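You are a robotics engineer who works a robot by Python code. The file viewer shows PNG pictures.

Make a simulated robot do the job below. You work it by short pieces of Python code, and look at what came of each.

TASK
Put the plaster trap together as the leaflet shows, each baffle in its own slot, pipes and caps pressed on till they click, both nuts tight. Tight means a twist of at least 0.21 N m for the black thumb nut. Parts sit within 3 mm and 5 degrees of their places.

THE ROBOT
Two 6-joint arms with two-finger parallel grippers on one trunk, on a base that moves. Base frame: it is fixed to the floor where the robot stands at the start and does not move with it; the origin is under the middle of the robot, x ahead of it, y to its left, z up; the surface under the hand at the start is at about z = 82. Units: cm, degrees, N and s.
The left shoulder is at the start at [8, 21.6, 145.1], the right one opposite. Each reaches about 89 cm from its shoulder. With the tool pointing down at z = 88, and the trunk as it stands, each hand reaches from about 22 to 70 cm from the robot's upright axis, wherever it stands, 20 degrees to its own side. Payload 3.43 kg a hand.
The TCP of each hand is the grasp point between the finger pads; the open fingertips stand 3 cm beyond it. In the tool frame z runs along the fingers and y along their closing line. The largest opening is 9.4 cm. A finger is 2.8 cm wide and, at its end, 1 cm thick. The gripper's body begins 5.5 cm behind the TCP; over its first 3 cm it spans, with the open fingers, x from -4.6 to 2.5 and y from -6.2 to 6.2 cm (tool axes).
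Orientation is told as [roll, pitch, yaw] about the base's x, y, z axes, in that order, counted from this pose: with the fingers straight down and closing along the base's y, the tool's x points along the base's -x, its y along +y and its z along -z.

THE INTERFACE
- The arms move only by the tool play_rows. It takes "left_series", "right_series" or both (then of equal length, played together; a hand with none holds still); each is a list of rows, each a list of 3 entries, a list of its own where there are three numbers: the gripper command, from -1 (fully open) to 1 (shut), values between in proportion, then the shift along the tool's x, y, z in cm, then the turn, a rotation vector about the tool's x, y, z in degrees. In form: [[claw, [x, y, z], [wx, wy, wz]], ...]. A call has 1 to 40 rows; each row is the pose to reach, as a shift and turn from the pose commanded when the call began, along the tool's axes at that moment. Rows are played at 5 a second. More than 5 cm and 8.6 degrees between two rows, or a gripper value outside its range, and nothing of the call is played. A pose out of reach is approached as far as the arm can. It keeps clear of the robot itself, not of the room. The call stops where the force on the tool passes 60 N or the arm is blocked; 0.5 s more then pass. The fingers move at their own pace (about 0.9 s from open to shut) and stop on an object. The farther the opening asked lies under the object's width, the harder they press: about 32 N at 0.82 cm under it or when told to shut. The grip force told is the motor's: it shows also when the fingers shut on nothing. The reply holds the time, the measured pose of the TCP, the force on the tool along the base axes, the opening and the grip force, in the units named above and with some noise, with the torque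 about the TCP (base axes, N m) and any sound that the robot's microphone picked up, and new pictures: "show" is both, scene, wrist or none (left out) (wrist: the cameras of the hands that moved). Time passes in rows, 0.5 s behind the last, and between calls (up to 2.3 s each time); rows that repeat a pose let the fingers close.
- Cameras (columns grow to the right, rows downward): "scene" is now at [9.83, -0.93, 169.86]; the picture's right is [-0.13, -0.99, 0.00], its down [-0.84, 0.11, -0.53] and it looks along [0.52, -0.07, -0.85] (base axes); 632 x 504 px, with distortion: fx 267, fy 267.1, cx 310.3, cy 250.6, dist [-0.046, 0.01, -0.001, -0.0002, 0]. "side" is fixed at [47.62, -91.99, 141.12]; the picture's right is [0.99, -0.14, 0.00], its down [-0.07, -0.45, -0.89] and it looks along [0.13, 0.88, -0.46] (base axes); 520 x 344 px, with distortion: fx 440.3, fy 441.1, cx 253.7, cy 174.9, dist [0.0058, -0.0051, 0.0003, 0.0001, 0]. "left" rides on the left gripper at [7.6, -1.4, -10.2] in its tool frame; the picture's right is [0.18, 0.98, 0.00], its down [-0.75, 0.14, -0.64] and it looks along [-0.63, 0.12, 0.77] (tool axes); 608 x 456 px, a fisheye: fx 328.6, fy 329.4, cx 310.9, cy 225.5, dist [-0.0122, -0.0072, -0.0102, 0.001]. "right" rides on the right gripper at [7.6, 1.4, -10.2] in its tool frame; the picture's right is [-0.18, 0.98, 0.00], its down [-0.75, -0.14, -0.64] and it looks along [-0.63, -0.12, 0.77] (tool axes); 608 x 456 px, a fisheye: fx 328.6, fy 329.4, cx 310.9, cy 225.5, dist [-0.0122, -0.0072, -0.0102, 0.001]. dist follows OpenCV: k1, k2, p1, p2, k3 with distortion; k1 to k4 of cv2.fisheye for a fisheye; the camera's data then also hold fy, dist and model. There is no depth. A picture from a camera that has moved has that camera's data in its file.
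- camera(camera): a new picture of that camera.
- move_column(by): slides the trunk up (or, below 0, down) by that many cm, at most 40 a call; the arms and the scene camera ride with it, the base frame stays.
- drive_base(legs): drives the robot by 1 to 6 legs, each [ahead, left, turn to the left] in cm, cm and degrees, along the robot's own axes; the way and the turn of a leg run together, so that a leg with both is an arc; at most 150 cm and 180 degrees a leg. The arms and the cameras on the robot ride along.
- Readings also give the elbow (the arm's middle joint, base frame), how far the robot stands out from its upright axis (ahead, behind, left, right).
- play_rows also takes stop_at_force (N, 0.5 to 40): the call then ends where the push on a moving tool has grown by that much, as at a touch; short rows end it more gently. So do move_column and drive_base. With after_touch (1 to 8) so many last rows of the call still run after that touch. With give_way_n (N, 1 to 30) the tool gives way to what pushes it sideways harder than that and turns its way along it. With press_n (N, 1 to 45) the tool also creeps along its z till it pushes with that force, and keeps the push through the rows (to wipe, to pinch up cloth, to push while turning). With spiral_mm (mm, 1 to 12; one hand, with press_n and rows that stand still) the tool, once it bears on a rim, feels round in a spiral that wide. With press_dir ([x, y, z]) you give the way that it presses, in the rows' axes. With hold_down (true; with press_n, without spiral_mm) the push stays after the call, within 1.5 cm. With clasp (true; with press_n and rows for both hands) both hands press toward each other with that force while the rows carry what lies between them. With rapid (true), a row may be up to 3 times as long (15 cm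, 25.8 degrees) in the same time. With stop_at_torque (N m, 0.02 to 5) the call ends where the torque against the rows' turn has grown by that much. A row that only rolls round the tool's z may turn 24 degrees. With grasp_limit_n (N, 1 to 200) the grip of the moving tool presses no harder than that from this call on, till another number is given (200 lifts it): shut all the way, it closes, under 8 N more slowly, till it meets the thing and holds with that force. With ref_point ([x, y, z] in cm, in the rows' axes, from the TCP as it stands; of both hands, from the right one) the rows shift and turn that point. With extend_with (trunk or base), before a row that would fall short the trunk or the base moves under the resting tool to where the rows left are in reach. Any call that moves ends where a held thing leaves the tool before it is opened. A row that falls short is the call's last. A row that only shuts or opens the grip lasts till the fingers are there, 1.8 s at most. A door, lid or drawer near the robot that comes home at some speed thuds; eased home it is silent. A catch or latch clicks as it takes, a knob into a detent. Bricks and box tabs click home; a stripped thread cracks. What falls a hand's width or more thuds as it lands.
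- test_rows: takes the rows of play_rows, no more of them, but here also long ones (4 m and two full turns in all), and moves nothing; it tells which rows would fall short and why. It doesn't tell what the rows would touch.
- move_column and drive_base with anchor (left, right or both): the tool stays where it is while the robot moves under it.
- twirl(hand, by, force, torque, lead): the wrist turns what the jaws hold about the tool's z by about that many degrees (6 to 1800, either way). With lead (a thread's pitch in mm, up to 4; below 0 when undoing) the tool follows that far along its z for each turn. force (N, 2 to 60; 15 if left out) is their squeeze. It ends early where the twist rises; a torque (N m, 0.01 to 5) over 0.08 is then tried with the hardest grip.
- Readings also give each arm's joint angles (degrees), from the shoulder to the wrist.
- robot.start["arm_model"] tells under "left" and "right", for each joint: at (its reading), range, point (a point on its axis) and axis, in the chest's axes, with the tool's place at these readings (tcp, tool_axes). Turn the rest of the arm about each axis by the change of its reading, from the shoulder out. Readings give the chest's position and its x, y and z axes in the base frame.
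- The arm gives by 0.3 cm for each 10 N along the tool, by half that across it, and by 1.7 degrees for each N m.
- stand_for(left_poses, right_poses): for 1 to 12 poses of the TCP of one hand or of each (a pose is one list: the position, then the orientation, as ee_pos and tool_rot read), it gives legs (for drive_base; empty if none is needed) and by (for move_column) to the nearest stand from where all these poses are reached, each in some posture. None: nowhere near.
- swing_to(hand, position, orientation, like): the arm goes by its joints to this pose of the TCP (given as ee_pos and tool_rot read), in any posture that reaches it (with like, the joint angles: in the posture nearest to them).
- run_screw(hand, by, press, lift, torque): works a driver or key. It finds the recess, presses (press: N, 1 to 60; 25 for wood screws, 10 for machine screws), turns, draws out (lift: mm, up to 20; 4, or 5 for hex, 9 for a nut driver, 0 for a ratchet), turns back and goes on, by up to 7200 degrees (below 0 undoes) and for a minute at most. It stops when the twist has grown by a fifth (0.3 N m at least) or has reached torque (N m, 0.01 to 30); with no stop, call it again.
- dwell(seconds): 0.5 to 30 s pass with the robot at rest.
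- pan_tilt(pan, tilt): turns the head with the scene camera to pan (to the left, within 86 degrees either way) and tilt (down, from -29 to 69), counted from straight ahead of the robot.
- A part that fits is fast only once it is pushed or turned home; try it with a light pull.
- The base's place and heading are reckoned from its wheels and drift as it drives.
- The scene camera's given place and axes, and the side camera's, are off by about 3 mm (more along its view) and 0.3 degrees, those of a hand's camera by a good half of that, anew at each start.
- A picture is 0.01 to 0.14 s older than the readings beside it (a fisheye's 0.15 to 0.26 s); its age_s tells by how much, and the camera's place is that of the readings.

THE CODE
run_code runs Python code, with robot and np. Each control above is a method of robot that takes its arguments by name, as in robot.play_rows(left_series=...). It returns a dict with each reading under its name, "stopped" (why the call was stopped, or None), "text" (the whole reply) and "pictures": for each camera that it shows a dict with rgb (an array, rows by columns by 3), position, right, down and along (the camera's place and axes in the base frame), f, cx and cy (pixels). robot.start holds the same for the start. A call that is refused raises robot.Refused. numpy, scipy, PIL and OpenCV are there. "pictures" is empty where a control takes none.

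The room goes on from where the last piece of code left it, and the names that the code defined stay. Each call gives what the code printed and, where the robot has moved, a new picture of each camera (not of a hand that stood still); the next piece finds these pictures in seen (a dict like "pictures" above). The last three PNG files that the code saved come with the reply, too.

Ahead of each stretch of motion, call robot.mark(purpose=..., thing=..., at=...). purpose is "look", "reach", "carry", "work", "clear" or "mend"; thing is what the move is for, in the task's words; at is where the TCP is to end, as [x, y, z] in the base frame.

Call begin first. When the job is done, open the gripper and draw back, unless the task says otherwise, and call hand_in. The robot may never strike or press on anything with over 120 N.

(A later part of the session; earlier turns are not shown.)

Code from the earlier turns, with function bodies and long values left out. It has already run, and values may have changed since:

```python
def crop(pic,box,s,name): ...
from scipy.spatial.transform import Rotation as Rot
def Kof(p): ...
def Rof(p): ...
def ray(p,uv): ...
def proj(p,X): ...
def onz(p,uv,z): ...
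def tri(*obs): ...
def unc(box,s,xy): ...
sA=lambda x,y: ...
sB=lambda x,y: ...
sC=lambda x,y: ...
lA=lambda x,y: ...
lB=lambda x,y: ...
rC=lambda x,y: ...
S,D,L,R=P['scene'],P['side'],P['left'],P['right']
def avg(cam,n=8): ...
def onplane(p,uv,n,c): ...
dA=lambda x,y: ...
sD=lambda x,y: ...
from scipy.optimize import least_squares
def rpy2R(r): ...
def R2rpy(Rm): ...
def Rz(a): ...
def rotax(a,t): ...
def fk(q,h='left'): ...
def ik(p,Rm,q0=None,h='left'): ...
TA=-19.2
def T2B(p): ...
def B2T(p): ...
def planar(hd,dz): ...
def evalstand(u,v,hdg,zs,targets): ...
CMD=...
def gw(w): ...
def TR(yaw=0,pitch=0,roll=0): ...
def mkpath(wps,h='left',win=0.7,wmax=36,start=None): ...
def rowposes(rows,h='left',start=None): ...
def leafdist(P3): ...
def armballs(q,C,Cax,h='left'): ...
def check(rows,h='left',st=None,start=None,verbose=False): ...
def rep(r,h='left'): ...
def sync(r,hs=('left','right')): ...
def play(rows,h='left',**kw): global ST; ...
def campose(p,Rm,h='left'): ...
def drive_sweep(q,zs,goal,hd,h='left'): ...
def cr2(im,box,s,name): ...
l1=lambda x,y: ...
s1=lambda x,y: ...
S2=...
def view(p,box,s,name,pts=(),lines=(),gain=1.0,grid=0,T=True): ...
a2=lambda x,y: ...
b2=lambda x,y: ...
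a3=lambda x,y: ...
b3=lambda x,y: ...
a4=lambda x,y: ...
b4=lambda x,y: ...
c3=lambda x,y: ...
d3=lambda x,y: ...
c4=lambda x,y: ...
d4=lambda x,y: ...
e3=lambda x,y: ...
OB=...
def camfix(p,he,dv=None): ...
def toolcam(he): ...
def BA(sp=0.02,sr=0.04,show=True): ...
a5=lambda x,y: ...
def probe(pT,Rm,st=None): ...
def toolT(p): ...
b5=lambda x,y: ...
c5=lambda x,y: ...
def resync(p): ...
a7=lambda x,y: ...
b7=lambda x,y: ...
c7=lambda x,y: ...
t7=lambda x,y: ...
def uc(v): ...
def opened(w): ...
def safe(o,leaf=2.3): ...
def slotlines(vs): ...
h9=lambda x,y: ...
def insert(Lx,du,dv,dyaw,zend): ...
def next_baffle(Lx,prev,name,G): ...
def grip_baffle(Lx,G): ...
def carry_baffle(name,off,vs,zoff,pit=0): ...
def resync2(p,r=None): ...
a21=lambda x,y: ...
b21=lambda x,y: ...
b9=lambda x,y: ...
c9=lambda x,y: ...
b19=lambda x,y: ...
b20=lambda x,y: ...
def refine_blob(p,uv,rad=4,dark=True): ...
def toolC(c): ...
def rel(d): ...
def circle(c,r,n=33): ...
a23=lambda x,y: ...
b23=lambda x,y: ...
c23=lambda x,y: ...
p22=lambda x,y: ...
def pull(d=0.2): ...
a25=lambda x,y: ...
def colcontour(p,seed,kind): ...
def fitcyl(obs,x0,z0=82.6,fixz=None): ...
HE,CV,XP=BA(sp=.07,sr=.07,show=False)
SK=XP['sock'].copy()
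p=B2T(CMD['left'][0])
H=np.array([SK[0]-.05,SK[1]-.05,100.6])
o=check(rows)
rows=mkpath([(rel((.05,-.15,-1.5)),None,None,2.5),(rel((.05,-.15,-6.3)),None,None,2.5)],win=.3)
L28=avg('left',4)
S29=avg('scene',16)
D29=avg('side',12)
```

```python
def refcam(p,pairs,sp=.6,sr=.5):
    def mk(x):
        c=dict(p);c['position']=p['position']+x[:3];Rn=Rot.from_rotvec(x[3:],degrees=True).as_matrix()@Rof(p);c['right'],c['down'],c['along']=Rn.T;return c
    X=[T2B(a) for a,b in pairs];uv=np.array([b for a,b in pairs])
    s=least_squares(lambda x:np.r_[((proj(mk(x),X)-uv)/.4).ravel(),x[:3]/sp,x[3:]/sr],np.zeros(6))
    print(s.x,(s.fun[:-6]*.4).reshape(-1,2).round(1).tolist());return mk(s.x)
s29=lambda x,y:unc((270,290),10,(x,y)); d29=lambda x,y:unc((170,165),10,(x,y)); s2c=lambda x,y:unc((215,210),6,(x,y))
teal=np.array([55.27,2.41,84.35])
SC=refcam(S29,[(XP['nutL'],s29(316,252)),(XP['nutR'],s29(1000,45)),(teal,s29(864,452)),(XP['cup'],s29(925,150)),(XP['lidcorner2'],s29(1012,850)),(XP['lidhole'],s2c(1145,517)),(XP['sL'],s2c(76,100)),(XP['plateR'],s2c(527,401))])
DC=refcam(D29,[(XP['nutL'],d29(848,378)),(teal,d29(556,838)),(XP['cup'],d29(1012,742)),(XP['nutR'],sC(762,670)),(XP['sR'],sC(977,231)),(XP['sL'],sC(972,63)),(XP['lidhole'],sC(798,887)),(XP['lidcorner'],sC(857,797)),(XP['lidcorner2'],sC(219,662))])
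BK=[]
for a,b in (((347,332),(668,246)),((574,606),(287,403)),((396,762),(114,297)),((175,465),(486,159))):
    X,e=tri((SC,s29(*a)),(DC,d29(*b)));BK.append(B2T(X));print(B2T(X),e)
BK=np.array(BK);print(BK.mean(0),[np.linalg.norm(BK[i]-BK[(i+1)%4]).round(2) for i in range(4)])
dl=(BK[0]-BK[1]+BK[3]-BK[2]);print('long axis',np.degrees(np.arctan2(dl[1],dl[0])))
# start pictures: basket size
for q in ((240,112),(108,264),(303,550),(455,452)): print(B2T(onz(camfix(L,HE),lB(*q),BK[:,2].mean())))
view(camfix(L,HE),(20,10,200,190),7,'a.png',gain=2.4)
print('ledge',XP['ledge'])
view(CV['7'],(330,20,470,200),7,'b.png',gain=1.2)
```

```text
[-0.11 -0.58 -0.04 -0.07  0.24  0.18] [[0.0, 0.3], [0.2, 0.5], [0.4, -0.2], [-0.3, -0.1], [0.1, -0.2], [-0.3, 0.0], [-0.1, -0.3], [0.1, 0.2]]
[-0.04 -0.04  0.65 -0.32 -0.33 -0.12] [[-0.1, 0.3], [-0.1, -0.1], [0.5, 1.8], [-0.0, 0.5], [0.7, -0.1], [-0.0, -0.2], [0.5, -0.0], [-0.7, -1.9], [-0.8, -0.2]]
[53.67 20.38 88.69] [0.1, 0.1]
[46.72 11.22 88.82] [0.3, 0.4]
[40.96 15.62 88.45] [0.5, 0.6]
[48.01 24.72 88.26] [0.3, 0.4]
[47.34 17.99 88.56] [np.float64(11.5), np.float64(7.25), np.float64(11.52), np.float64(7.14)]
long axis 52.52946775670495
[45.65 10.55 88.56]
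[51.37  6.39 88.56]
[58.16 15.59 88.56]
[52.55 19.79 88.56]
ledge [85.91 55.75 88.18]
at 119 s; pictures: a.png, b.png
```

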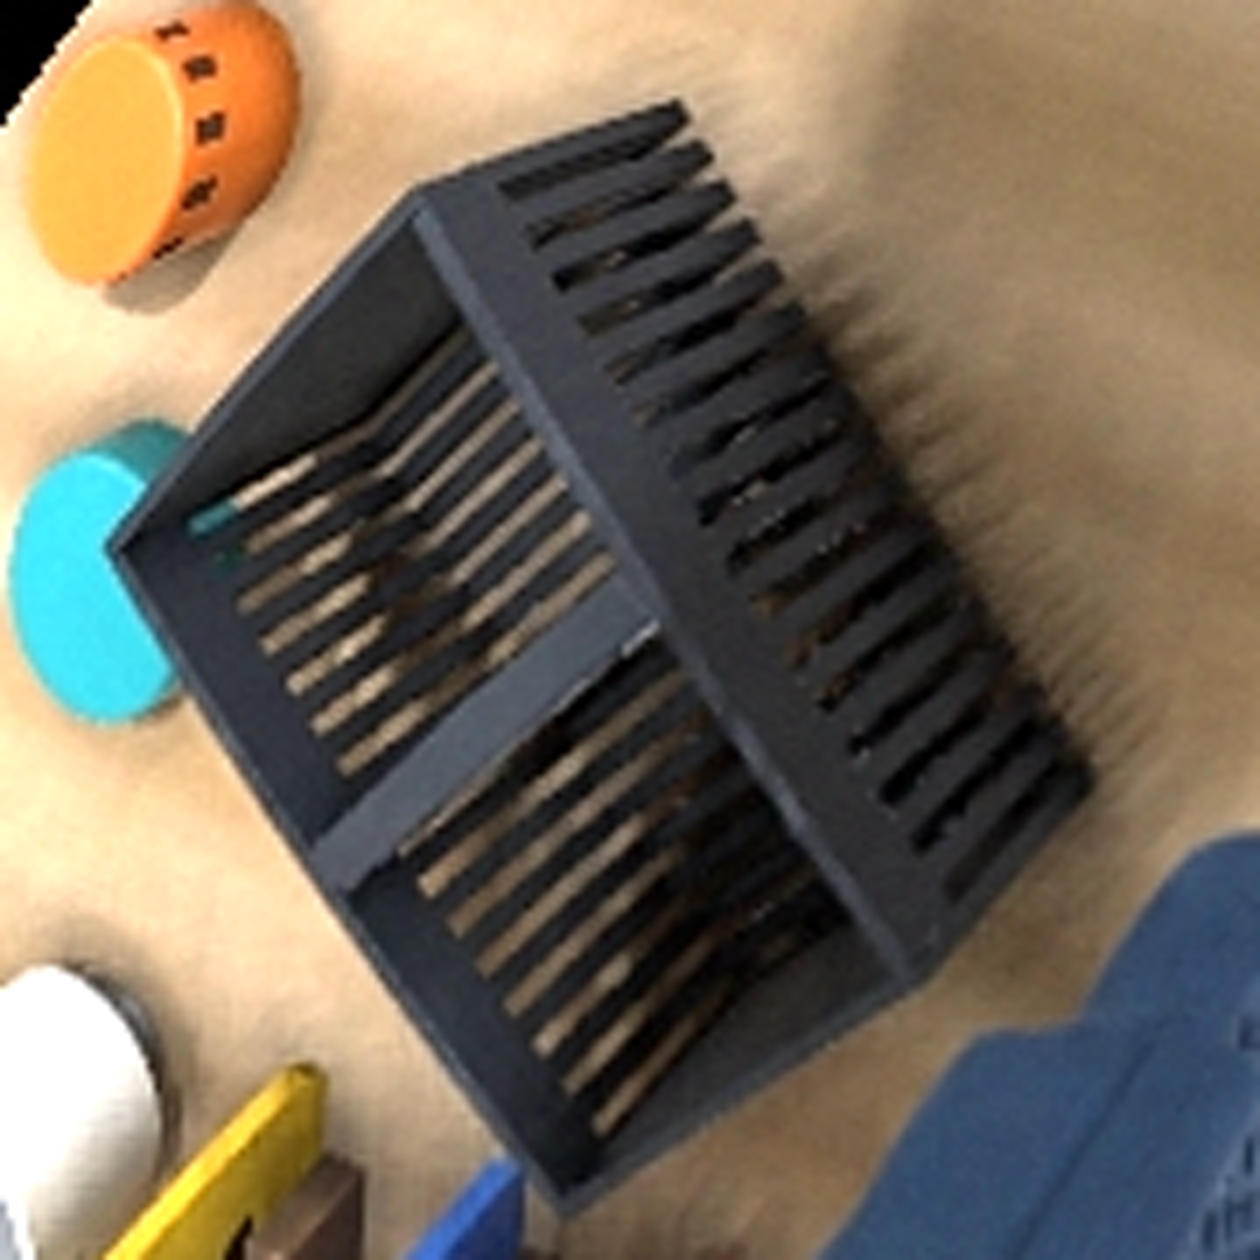

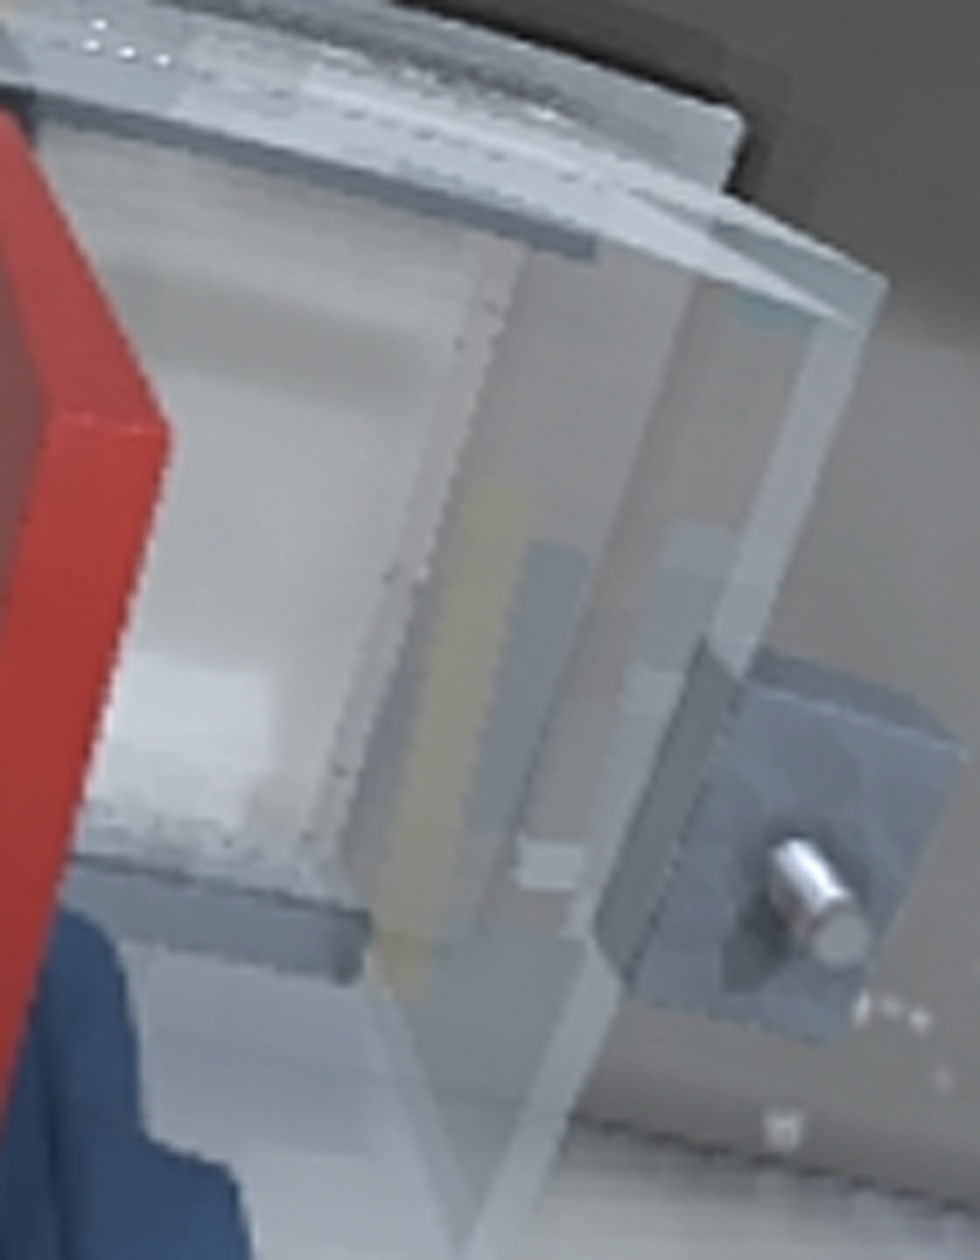

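```python
OB['ledge0']={'3':d3(413,728),'4':c4(388,424),'5':b5(772,924)}
X,e=tri(*[(CV[v],uv) for v,uv in OB['ledge0'].items()]);print('ledge start',B2T(X),e)
p=B2T(CMD['left'][0])
robot.mark(purpose='clear',thing='orange cap',at=[float(x) for x in T2B((p[0],p[1],101))])
GK=np.array([47.34,18.0,89.55])
rows,s0=opened(4.8)
rows+=mkpath([(T2B((p[0],p[1],101)),None,None,12),(T2B((69,21,101.5)),TR(45),gw(4.2),22),(T2B((55,16.5,99)),TR(-5),gw(3.6),22),(T2B(GK+[0.5,-.2,6]),TR(-35),gw(3.2),22),(T2B(GK+[0,0,4.3]),TR(-37.5),None,8)],start=s0,wmax=40)
o=check(rows,verbose=False);print(o[:,7].round(1))
if safe(o):
    robot.mark(purpose='reach',thing='basket',at=[float(x) for x in T2B(GK)])
    r=play(rows);L30=avg('left',12);print(toolT(L30))
    C=camfix(L30,HE)
    def rect(c,ang,a,b,z):
        e1=np.array([np.cos(np.radians(ang)),np.sin(np.radians(ang)),0]);e2=np.array([-e1[1],e1[0],0]);c=np.array([c[0],c[1],z])
        return [c+i*a/2*e1+j*b/2*e2 for i,j in ((1,1),(1,-1),(-1,-1),(-1,1),(1,1))]
    view(C,(150,20,490,290),4,'a.png',lines=[rect(GK,52.5,11.45,7.1,88.55)],gain=2)
```

```text
ledge start [86.3  48.21 87.54] [0.2, 0.4, 0.2]
25 rows; q min [  -5.  -26.   62.    0. -110.   -8.] max [ 30.  26. 121.   0. -89.  85.] ikerr 0.00 leaflet 3.2 wall 4.0
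[3.2 3.2 3.4 3.9 4.5 4.4 3.9 4.  4.7 5.4 6.3 7.  6.1 5.4 5.2 5.4 6.  6.6 6.8 6.9 7.  7.1 7.  7.  6.9]
t 125.3 stopped: None | T [47.36 18.3  93.89] rot [  0.3  -0.2 -37.7] F(T) [-0.44  0.06  0.  ] M [-0.01  0.02  0.06] w 3.22 gf 0.0 chest z 150.49
   > left joints allow a turn about the tool's z of: [160.0, -180.0]
   meas-cmd [0.02 0.3  0.04] [-0.   -0.36 -0.2 ]
(array([47.42, 18.3 , 93.87]), array([  0.27,  -0.09, -37.78]))
at 125 s; pictures: scene, left, side, a.png
```

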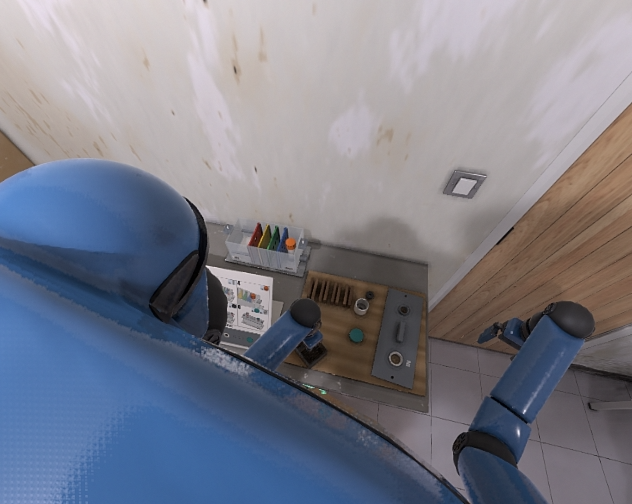

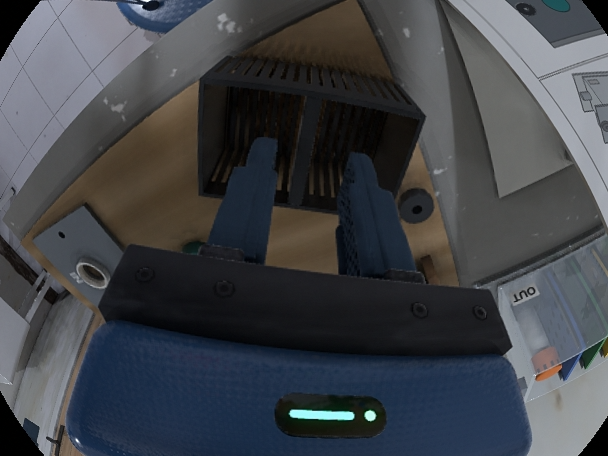

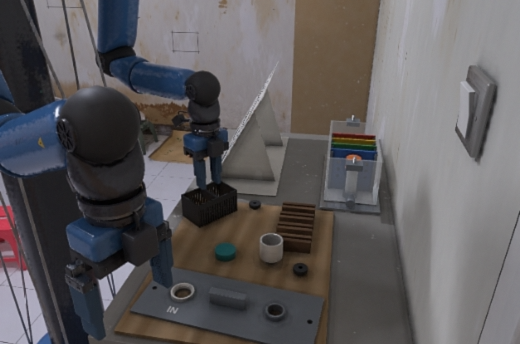

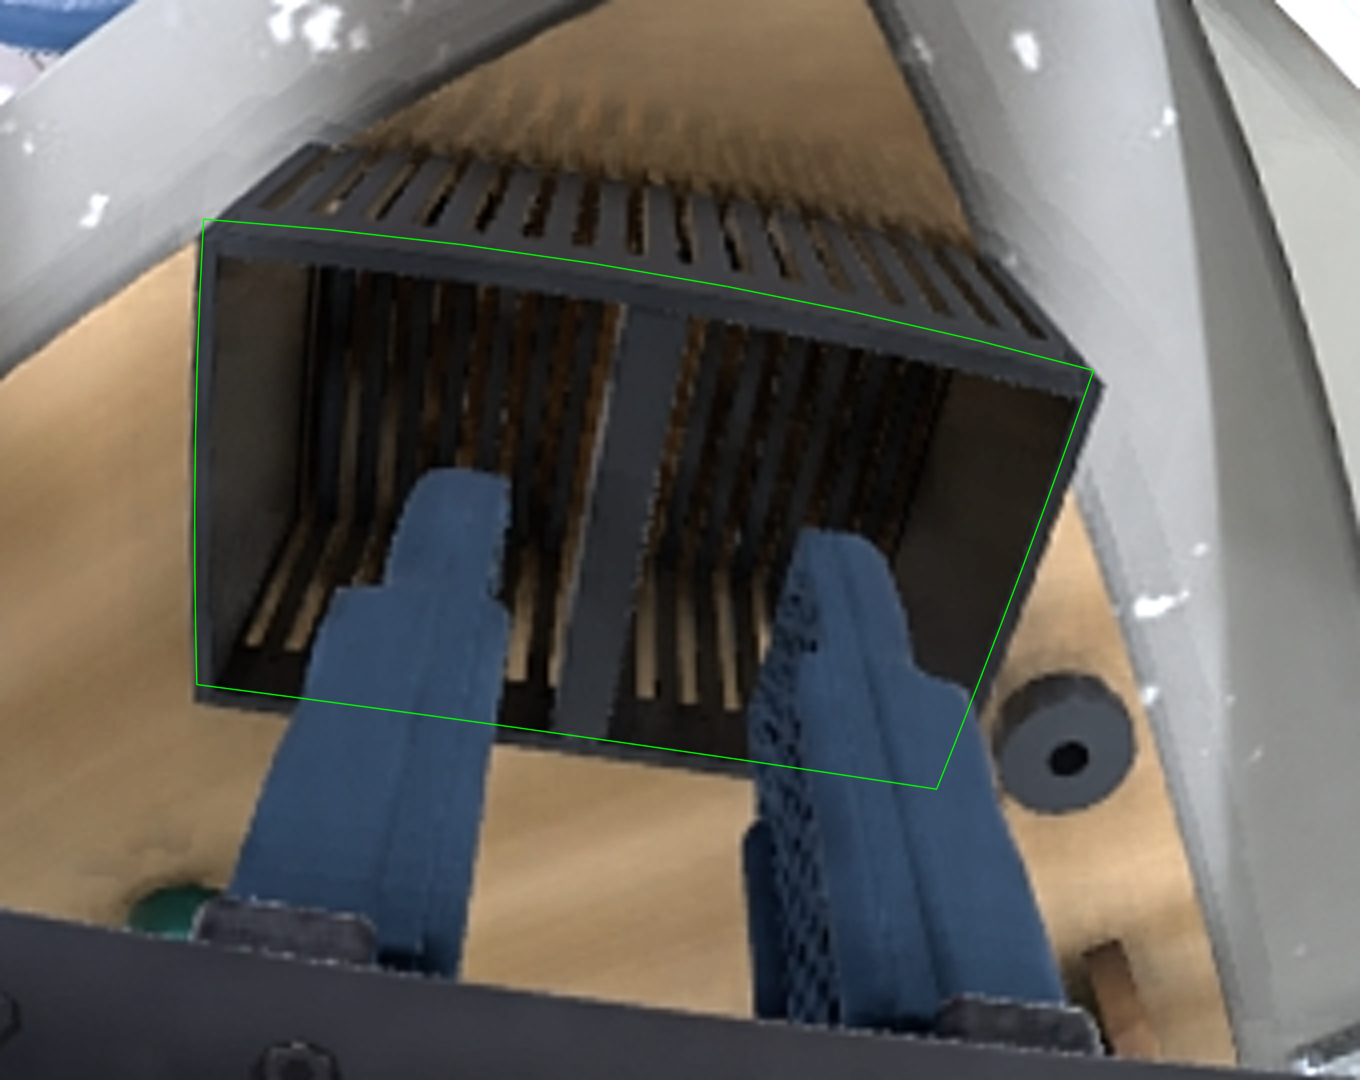

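```python
a30=lambda x,y:unc((150,20),4,(x,y))
zt=88.6
K=[B2T(onz(C,a30(*q),zt)) for q in ((199,235),(1105,386),(196,701))]
print(K,np.linalg.norm(K[1]-K[0]),np.linalg.norm(K[2]-K[0]))
ctr=(K[1]+K[2])/2;ang=np.degrees(np.arctan2(*(K[1]-K[0])[[1,0]]));print(ctr,ang,np.degrees(np.arctan2(*(K[2]-K[0])[[1,0]]))+90)
a,Rt=toolC(C);d=np.array([ctr[0],ctr[1],89.55])-a;print(d)
dy=(ang-90)-(R2rpy(Rt)[2]-TA);print(dy)
if np.abs(d[:2]).max()<.7 and abs(dy)<2:
    rows=mkpath([(rel((d[0],d[1],-1.5)),Rz(dy)@CMD['left'][1],None,6),(rel(d),None,gw(2.4),6)],win=.5)
    rows+= [[1.0]+rows[-1][1:]]
    r=play(rows,stop_at_force=10);L31=avg('left',10);print(toolT(L31))
    C=camfix(L31,HE);a,Rt=toolC(C)
    view(C,(130,20,510,290),3.6,'a.png',lines=[rect(a,R2rpy(Rt)[2]-TA+90,11.55,7.1,zt)],gain=2)
```

```text
[array([41.18, 15.47, 88.6 ]), array([48.27, 24.78, 88.6 ]), array([46.89, 11.13, 88.6 ])] 11.697722277951696 7.174132522898972
[47.58 17.96 88.6 ] 52.737880121388045 52.7321891153687
[ 0.16 -0.34 -4.32]
0.5203649936461261
t 128.2 stopped: None | T [47.59 17.87 89.45] rot [  0.    0.1 -37.3] F(T) [-0.63 -0.01  1.2 ] M [-0.01  0.02  0.  ] w 0.67 gf 32.0 chest z 150.49
   > left joints allow a turn about the tool's z of: [160.0, -180.0]
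   meas-cmd [ 0.09  0.21 -0.08] [ 0.08  0.06 -0.32]
(array([47.48, 17.93, 89.54]), array([  0.11,   0.16, -37.25]))
at 128 s; pictures: scene, left, side, a.png
```

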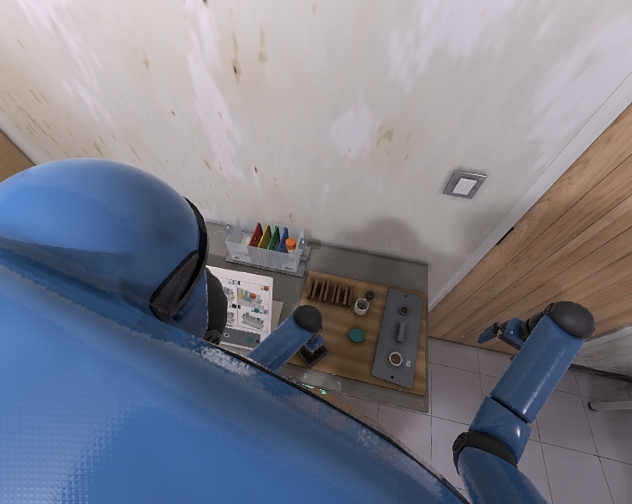

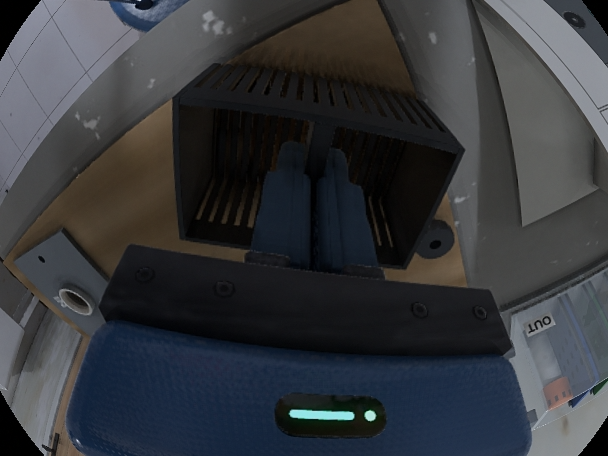

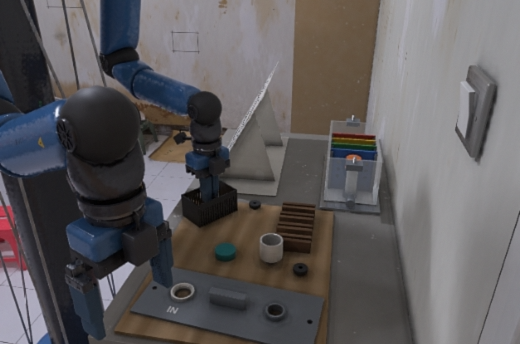

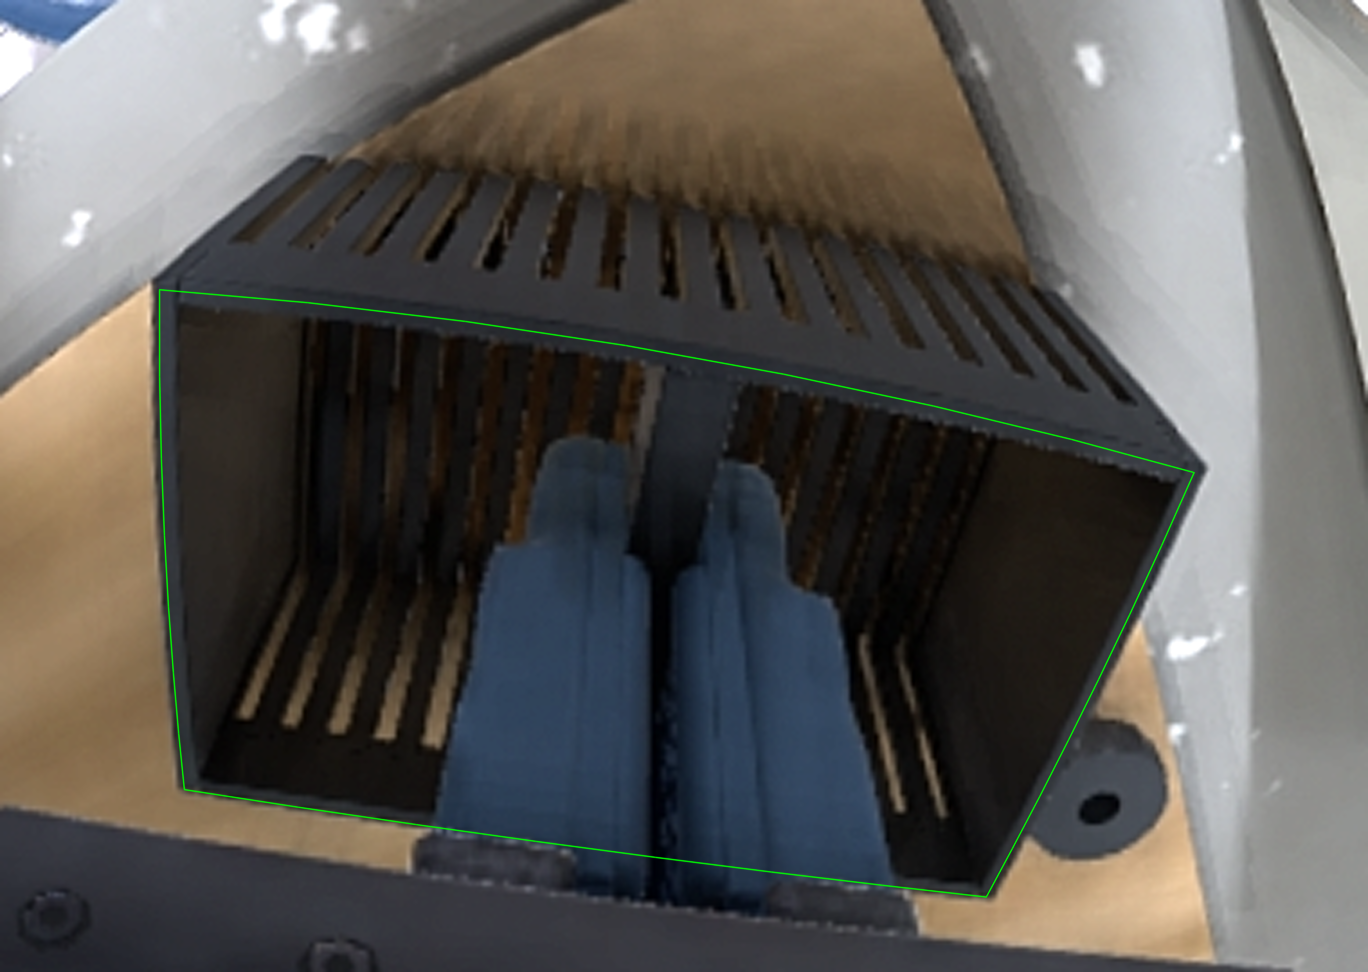

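```python
def uc(v): return 81.36-0.0086*(v-27.92)
print(XP['sR'],XP['sL'])
robot.mark(purpose='carry',thing='basket',at=[float(x) for x in T2B((81.15,52.0,95.3))])
p=B2T(CMD['left'][0])
H=np.array([uc(52)-.03,52.0-.15,103.2])
rows=mkpath([(T2B(p+[0,0,4.5]),None,None,10),(T2B((59,16,100.5)),TR(-38),None,20),(T2B((74,22,104.8)),TR(-52),None,20),(T2B((80.5,35,105)),TR(-74),None,20),(T2B((H[0],H[1]-1.5,104.8)),TR(-89.3),None,18),(T2B(H),TR(-89.3),None,7)])
o=check(rows);print(o[:,7].round(1))
if safe(o):
    r=play(rows);L32=avg('left',12);print(toolT(L32))
    C=camfix(L32,HE);a,Rt=toolC(C)
    view(C,(130,0,510,290),3.6,'a.png',[XP['sL'],XP['blkL2'],XP['cornerNL'],XP['cornerFL'],XP['plateL']],lines=[rect(a,R2rpy(Rt)[2]-TA+90,11.7,7.2,a[2]-.95),rect(a,R2rpy(Rt)[2]-TA+90,11.7,7.2,a[2]-6.95)],gain=1.5)
```

```text
[81.33 27.93 96.45] [81.08 58.01 96.5 ]
23 rows; q min [  -6.  -25.   62.   -0. -113. -115.] max [ 50.  36. 119.   0. -86.  -6.] ikerr 0.00 leaflet 5.4 wall 4.1
[6.5 6.6 6.9 7.1 7.1 7.3 7.9 7.7 5.9 5.9 7.1 6.  5.4 5.4 6.1 6.7 7.2 7.7 8.3 8.8 8.8 8.8 8.8]
t 133.0 stopped: None | T [ 81.25  51.89 103.22] rot [ -0.1  -0.1 -89.2] F(T) [ 0.13 -0.38 -0.7 ] M [-0.01  0.01 -0.02] w 0.67 gf 32.0 chest z 150.49
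   > left joints allow a turn about the tool's z of: [50.0, -280.0]
   meas-cmd [0.12 0.04 0.02] [-0.06  0.13  0.1 ]
(array([ 81.35,  51.95, 103.15]), array([ -0.15,   0.04, -89.16]))
at 133 s; pictures: scene, left, side, a.png
```

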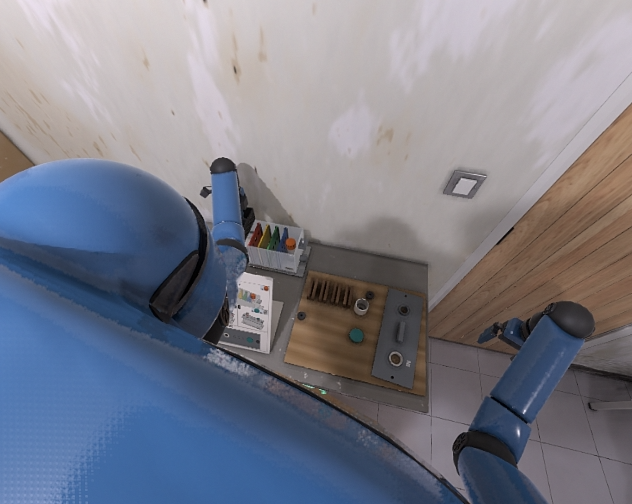

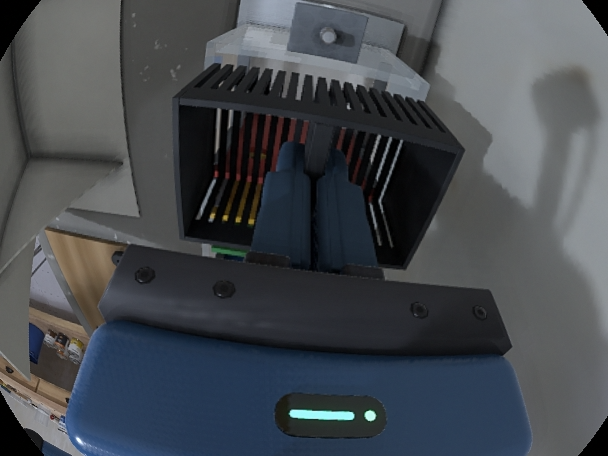

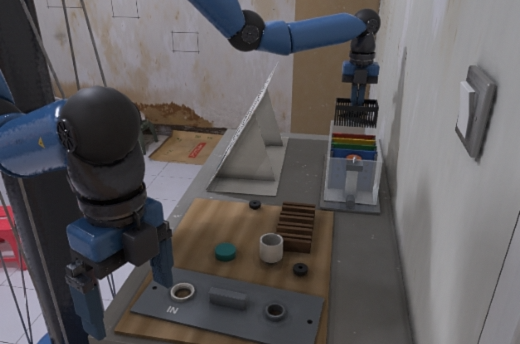

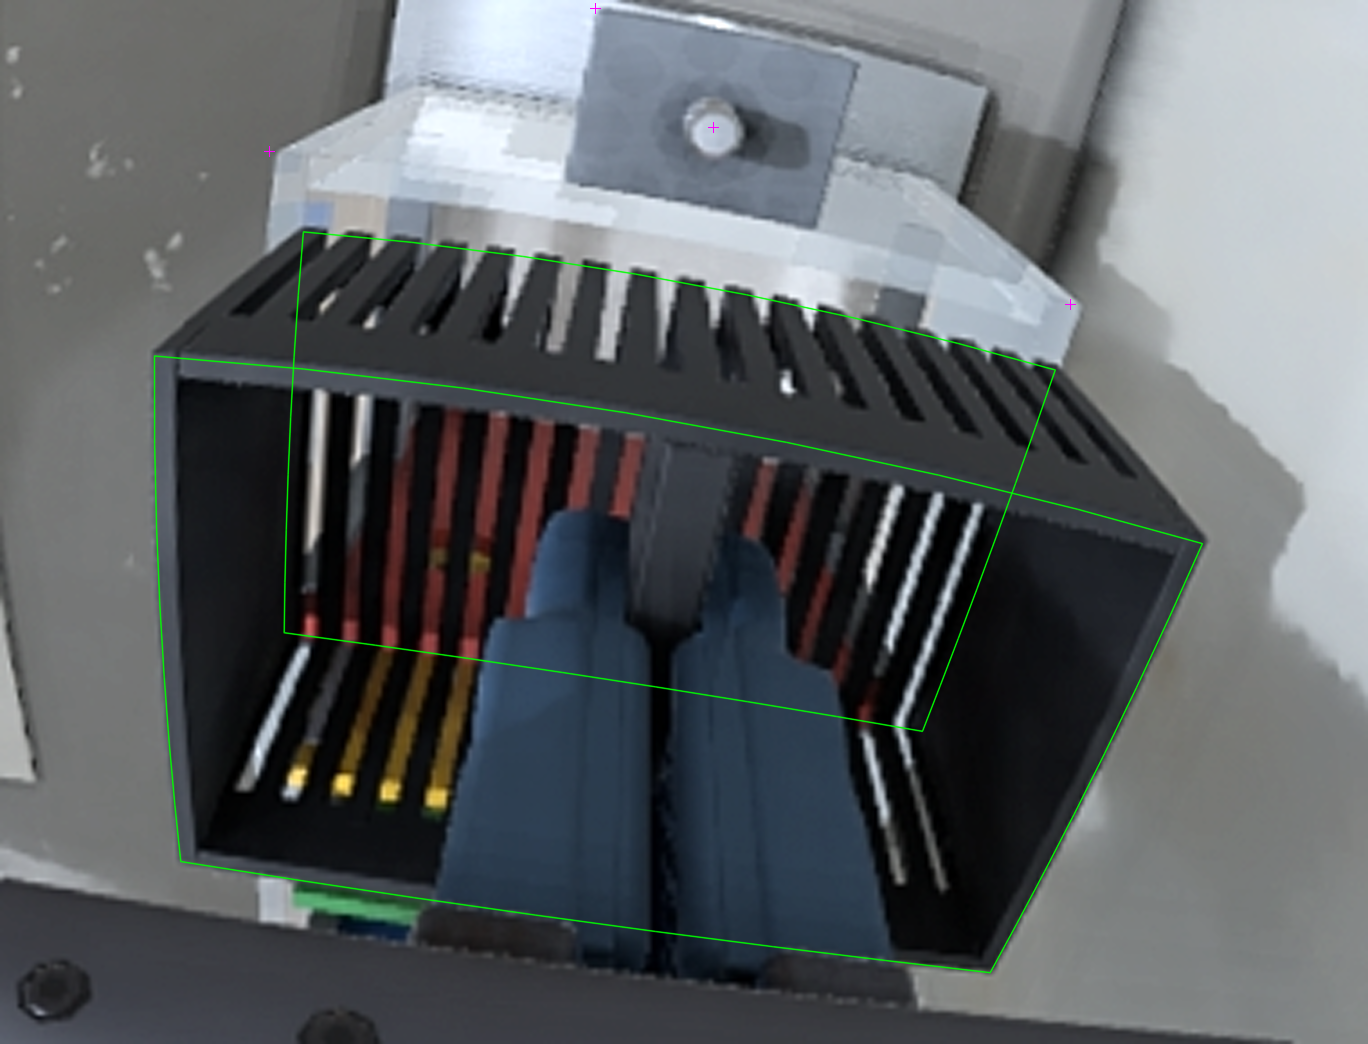

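```python
view(C,(120,0,300,100),8,'a.png',[XP['sL'],XP['blkL2'],XP['cornerNL'],XP['spot2'],XP['spot4'],XP['spot5'],XP['spot3']],gain=1.3)
view(C,(280,0,450,115),8,'b.png',[XP['sL'],XP['blkL2'],XP['cornerFL']],gain=1.2)
```

```text
at 133 s; pictures: a.png, b.png
```

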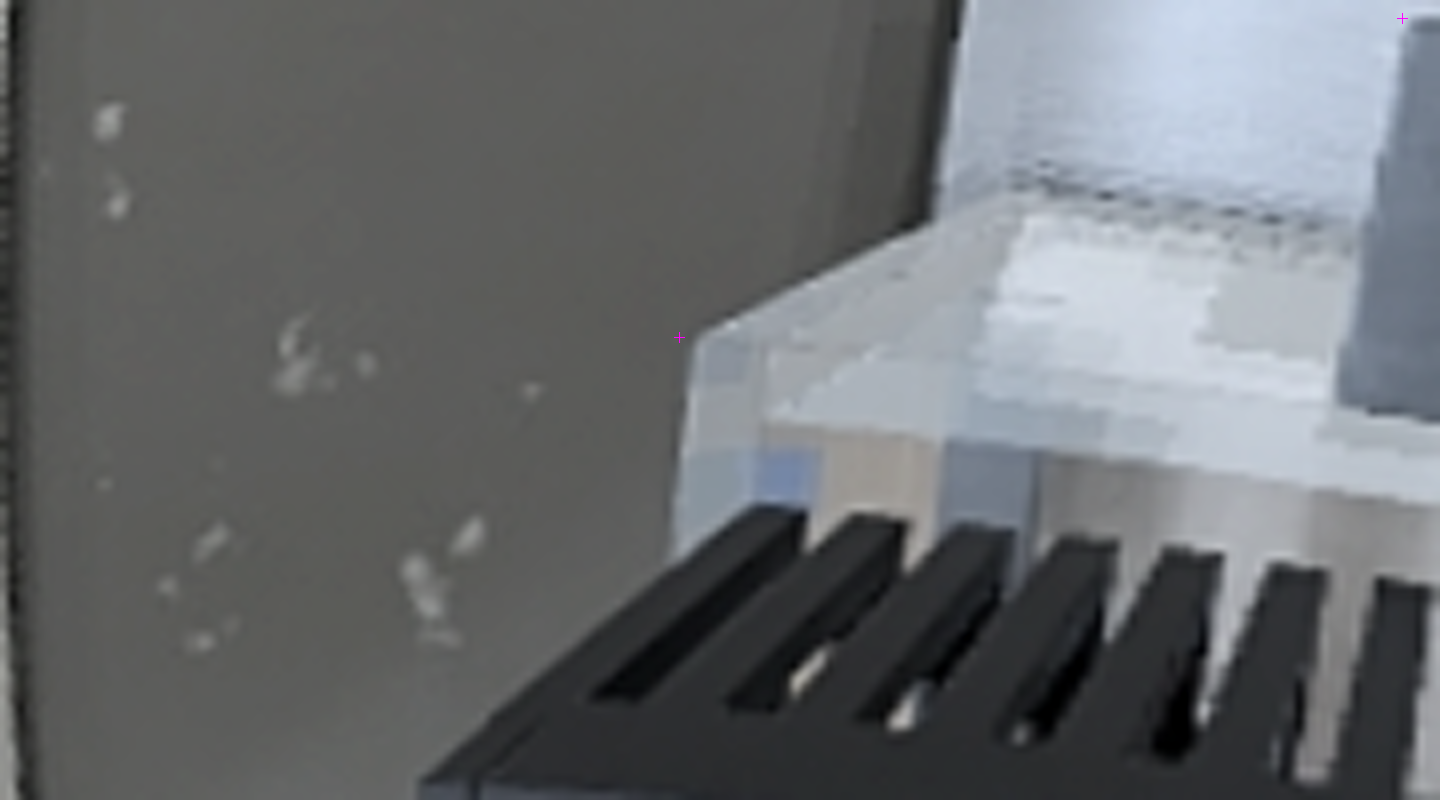

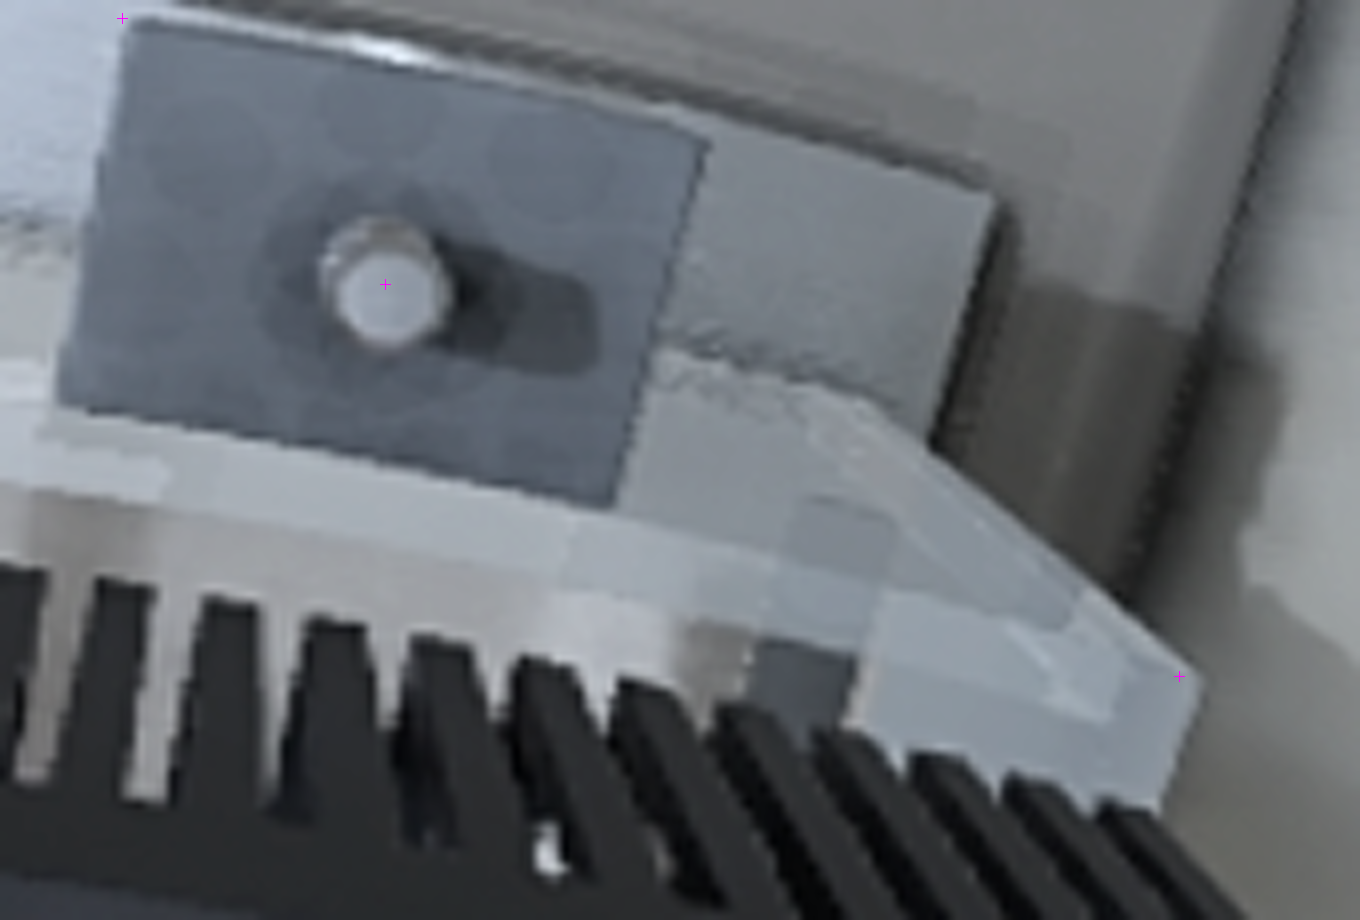

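```python
a32=lambda x,y:unc((120,0),8,(x,y)); b32=lambda x,y:unc((280,0),8,(x,y))
NL=B2T(onz(C,a32(698,338),95.02));FL=B2T(onz(C,b32(1204,683),95.02));SLp=B2T(onz(C,b32(389,298),96.5))
print('NL',NL,'FL',FL,'stud',SLp,'wall in',B2T(onz(C,b32(300,522),95.02)),B2T(onz(C,a32(765,425),95.02)),B2T(onz(C,b32(1112,722),95.02)))
print('tank yaw',np.degrees(np.arctan2(*(FL-NL)[[1,0]])),'mid',(NL+FL)/2)
zb=a[2]-6.95
B0=B2T(onz(C,a32(752,505),zb));B1=B2T(onz(C,b32(1150,805),zb));print(B0,B1,(B0+B1)/2,np.degrees(np.arctan2(*(B1-B0)[[1,0]])),a)
```

```text
NL [74.58 56.48 95.02] FL [87.72 56.56 95.02] stud [81.12 57.92 96.5 ] wall in [80.98 56.02 95.02] [75.15 55.87 95.02] [87.12 56.05 95.02]
tank yaw 0.3606813927662051 mid [81.15 56.52 95.02]
[75.42 55.54 96.2 ] [87.14 55.78 96.2 ] [81.28 55.66 96.2 ] 1.1524312110698096 [ 81.35  51.96 103.15]
at 133 s; pictures: none, as the robot has not moved
```

```python
rows=mkpath([(rel((-.16,-.05,-.5)),Rz(-.55)@CMD['left'][1],None,2.5),(rel((-.18,-.05,-8.4)),None,None,2.5)],win=.3)
o=check(rows)
r=play(rows,stop_at_force=5);L33=avg('left',8);print(toolT(L33))
C=camfix(L33,HE)
view(C,(130,0,510,290),3.6,'a.png',gain=1.5)
```

```text
19 rows; q min [  50.   35.   43.   -0.  -97. -115.] max [  50.   38.   62.   -0.  -81. -115.] ikerr 0.00 leaflet 6.8 wall 4.1
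t 137.2 stopped: None | T [80.99 51.99 94.77] rot [  0.1   0.  -90.1] F(T) [-0.26  0.44  0.3 ] M [-0.01 -0.    0.01] w 0.67 gf 32.1 chest z 150.49
   > left joints allow a turn about the tool's z of: [50.0, -280.0]
   meas-cmd [ 0.05  0.19 -0.03] [-0.03 -0.09 -0.25]
(array([81.11, 51.99, 94.8 ]), array([  0.2 ,  -0.  , -90.24]))
at 137 s; pictures: scene, left, side, a.png
```

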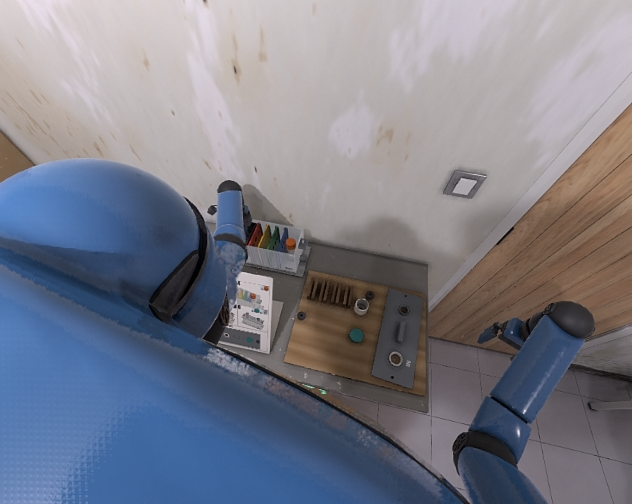

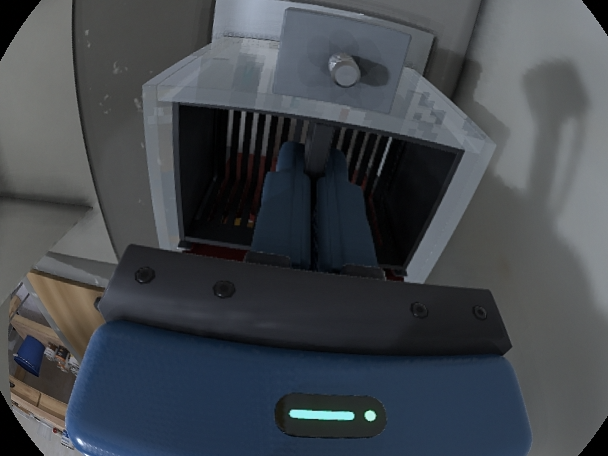

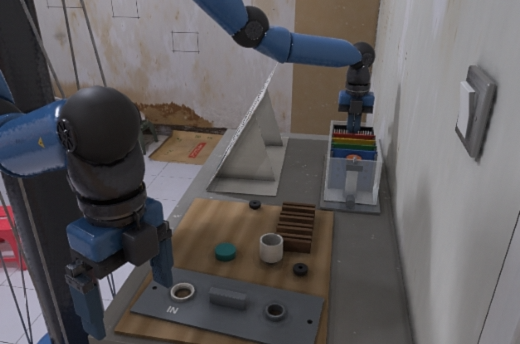

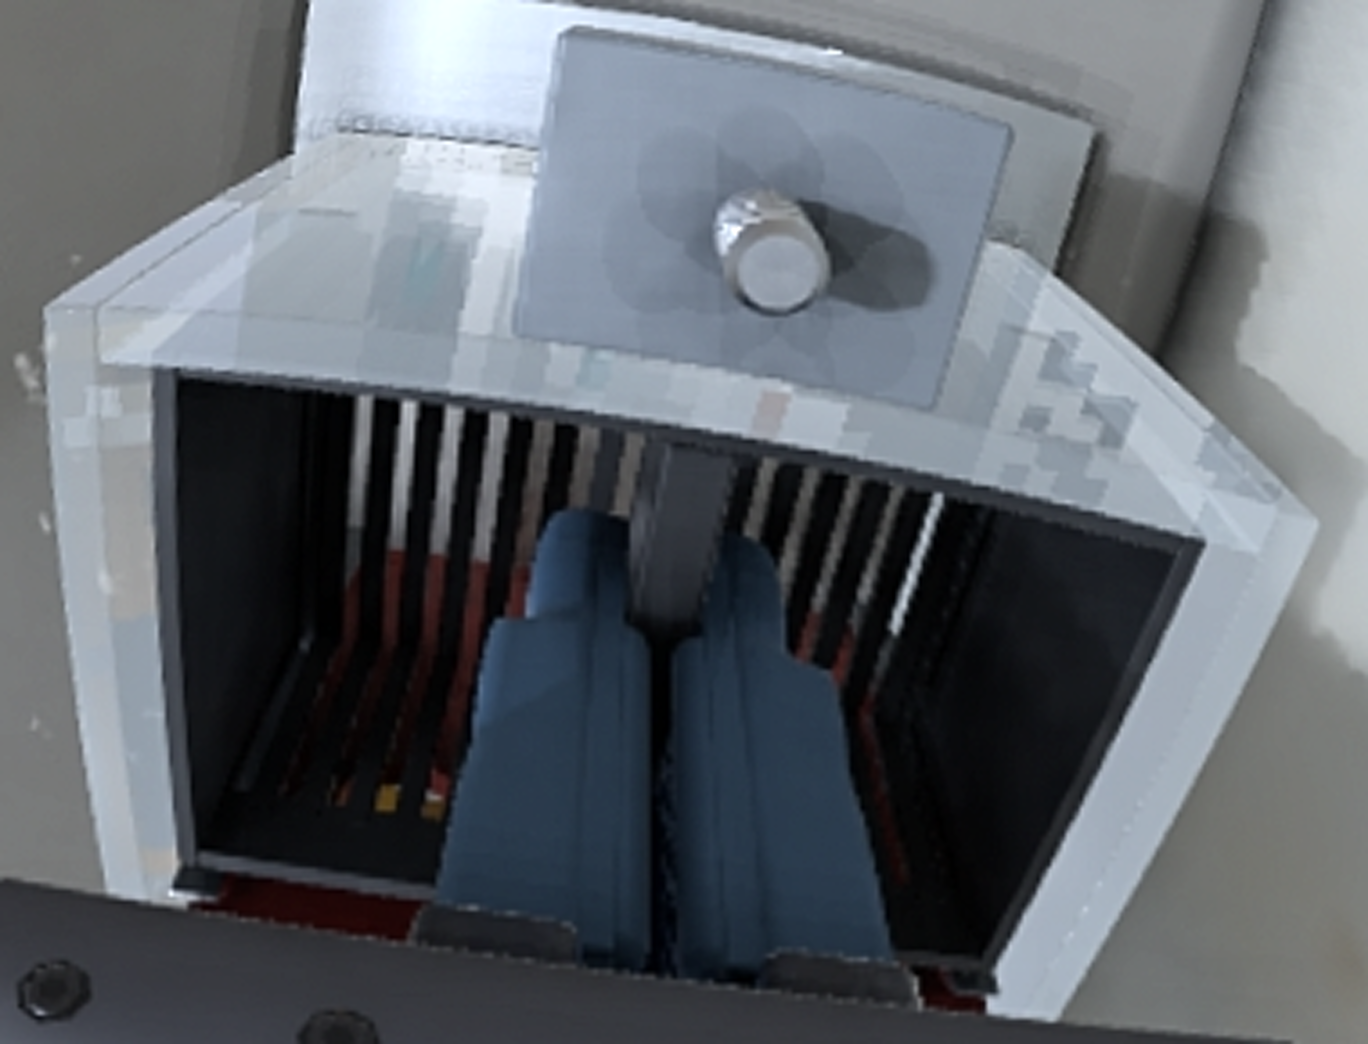

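```python
rows=mkpath([(rel((0.03,0,-1.2)),Rz(.2)@CMD['left'][1],None,1.2)],win=.2)
r=play(rows,stop_at_force=3);L34=avg('left',8);print(toolT(L34))
```

```text
t 138.3 stopped: stopped in row 3 (left hand): the force on the tool changed by as much as was asked; the commanded pose now lies on the row's line, as far along as the tool got | T [81.02 51.96 94.75] rot [  0.    0.  -90.1] F(T) [-0.41 -0.04  0.4 ] M [0.04 0.07 0.03] w 0.67 gf 31.8 chest z 150.49
   > left joints allow a turn about the tool's z of: [50.0, -280.0]
   > stopped in row 3 (left hand): the force on the tool changed by as much as was asked; the commanded pose now lies on the row's line, as far along as the tool got
   meas-cmd [0. 0. 0.] [0. 0. 0.]
(array([81.14, 51.98, 94.77]), array([  0.1 ,   0.01, -90.25]))
at 138 s; pictures: scene, side
```

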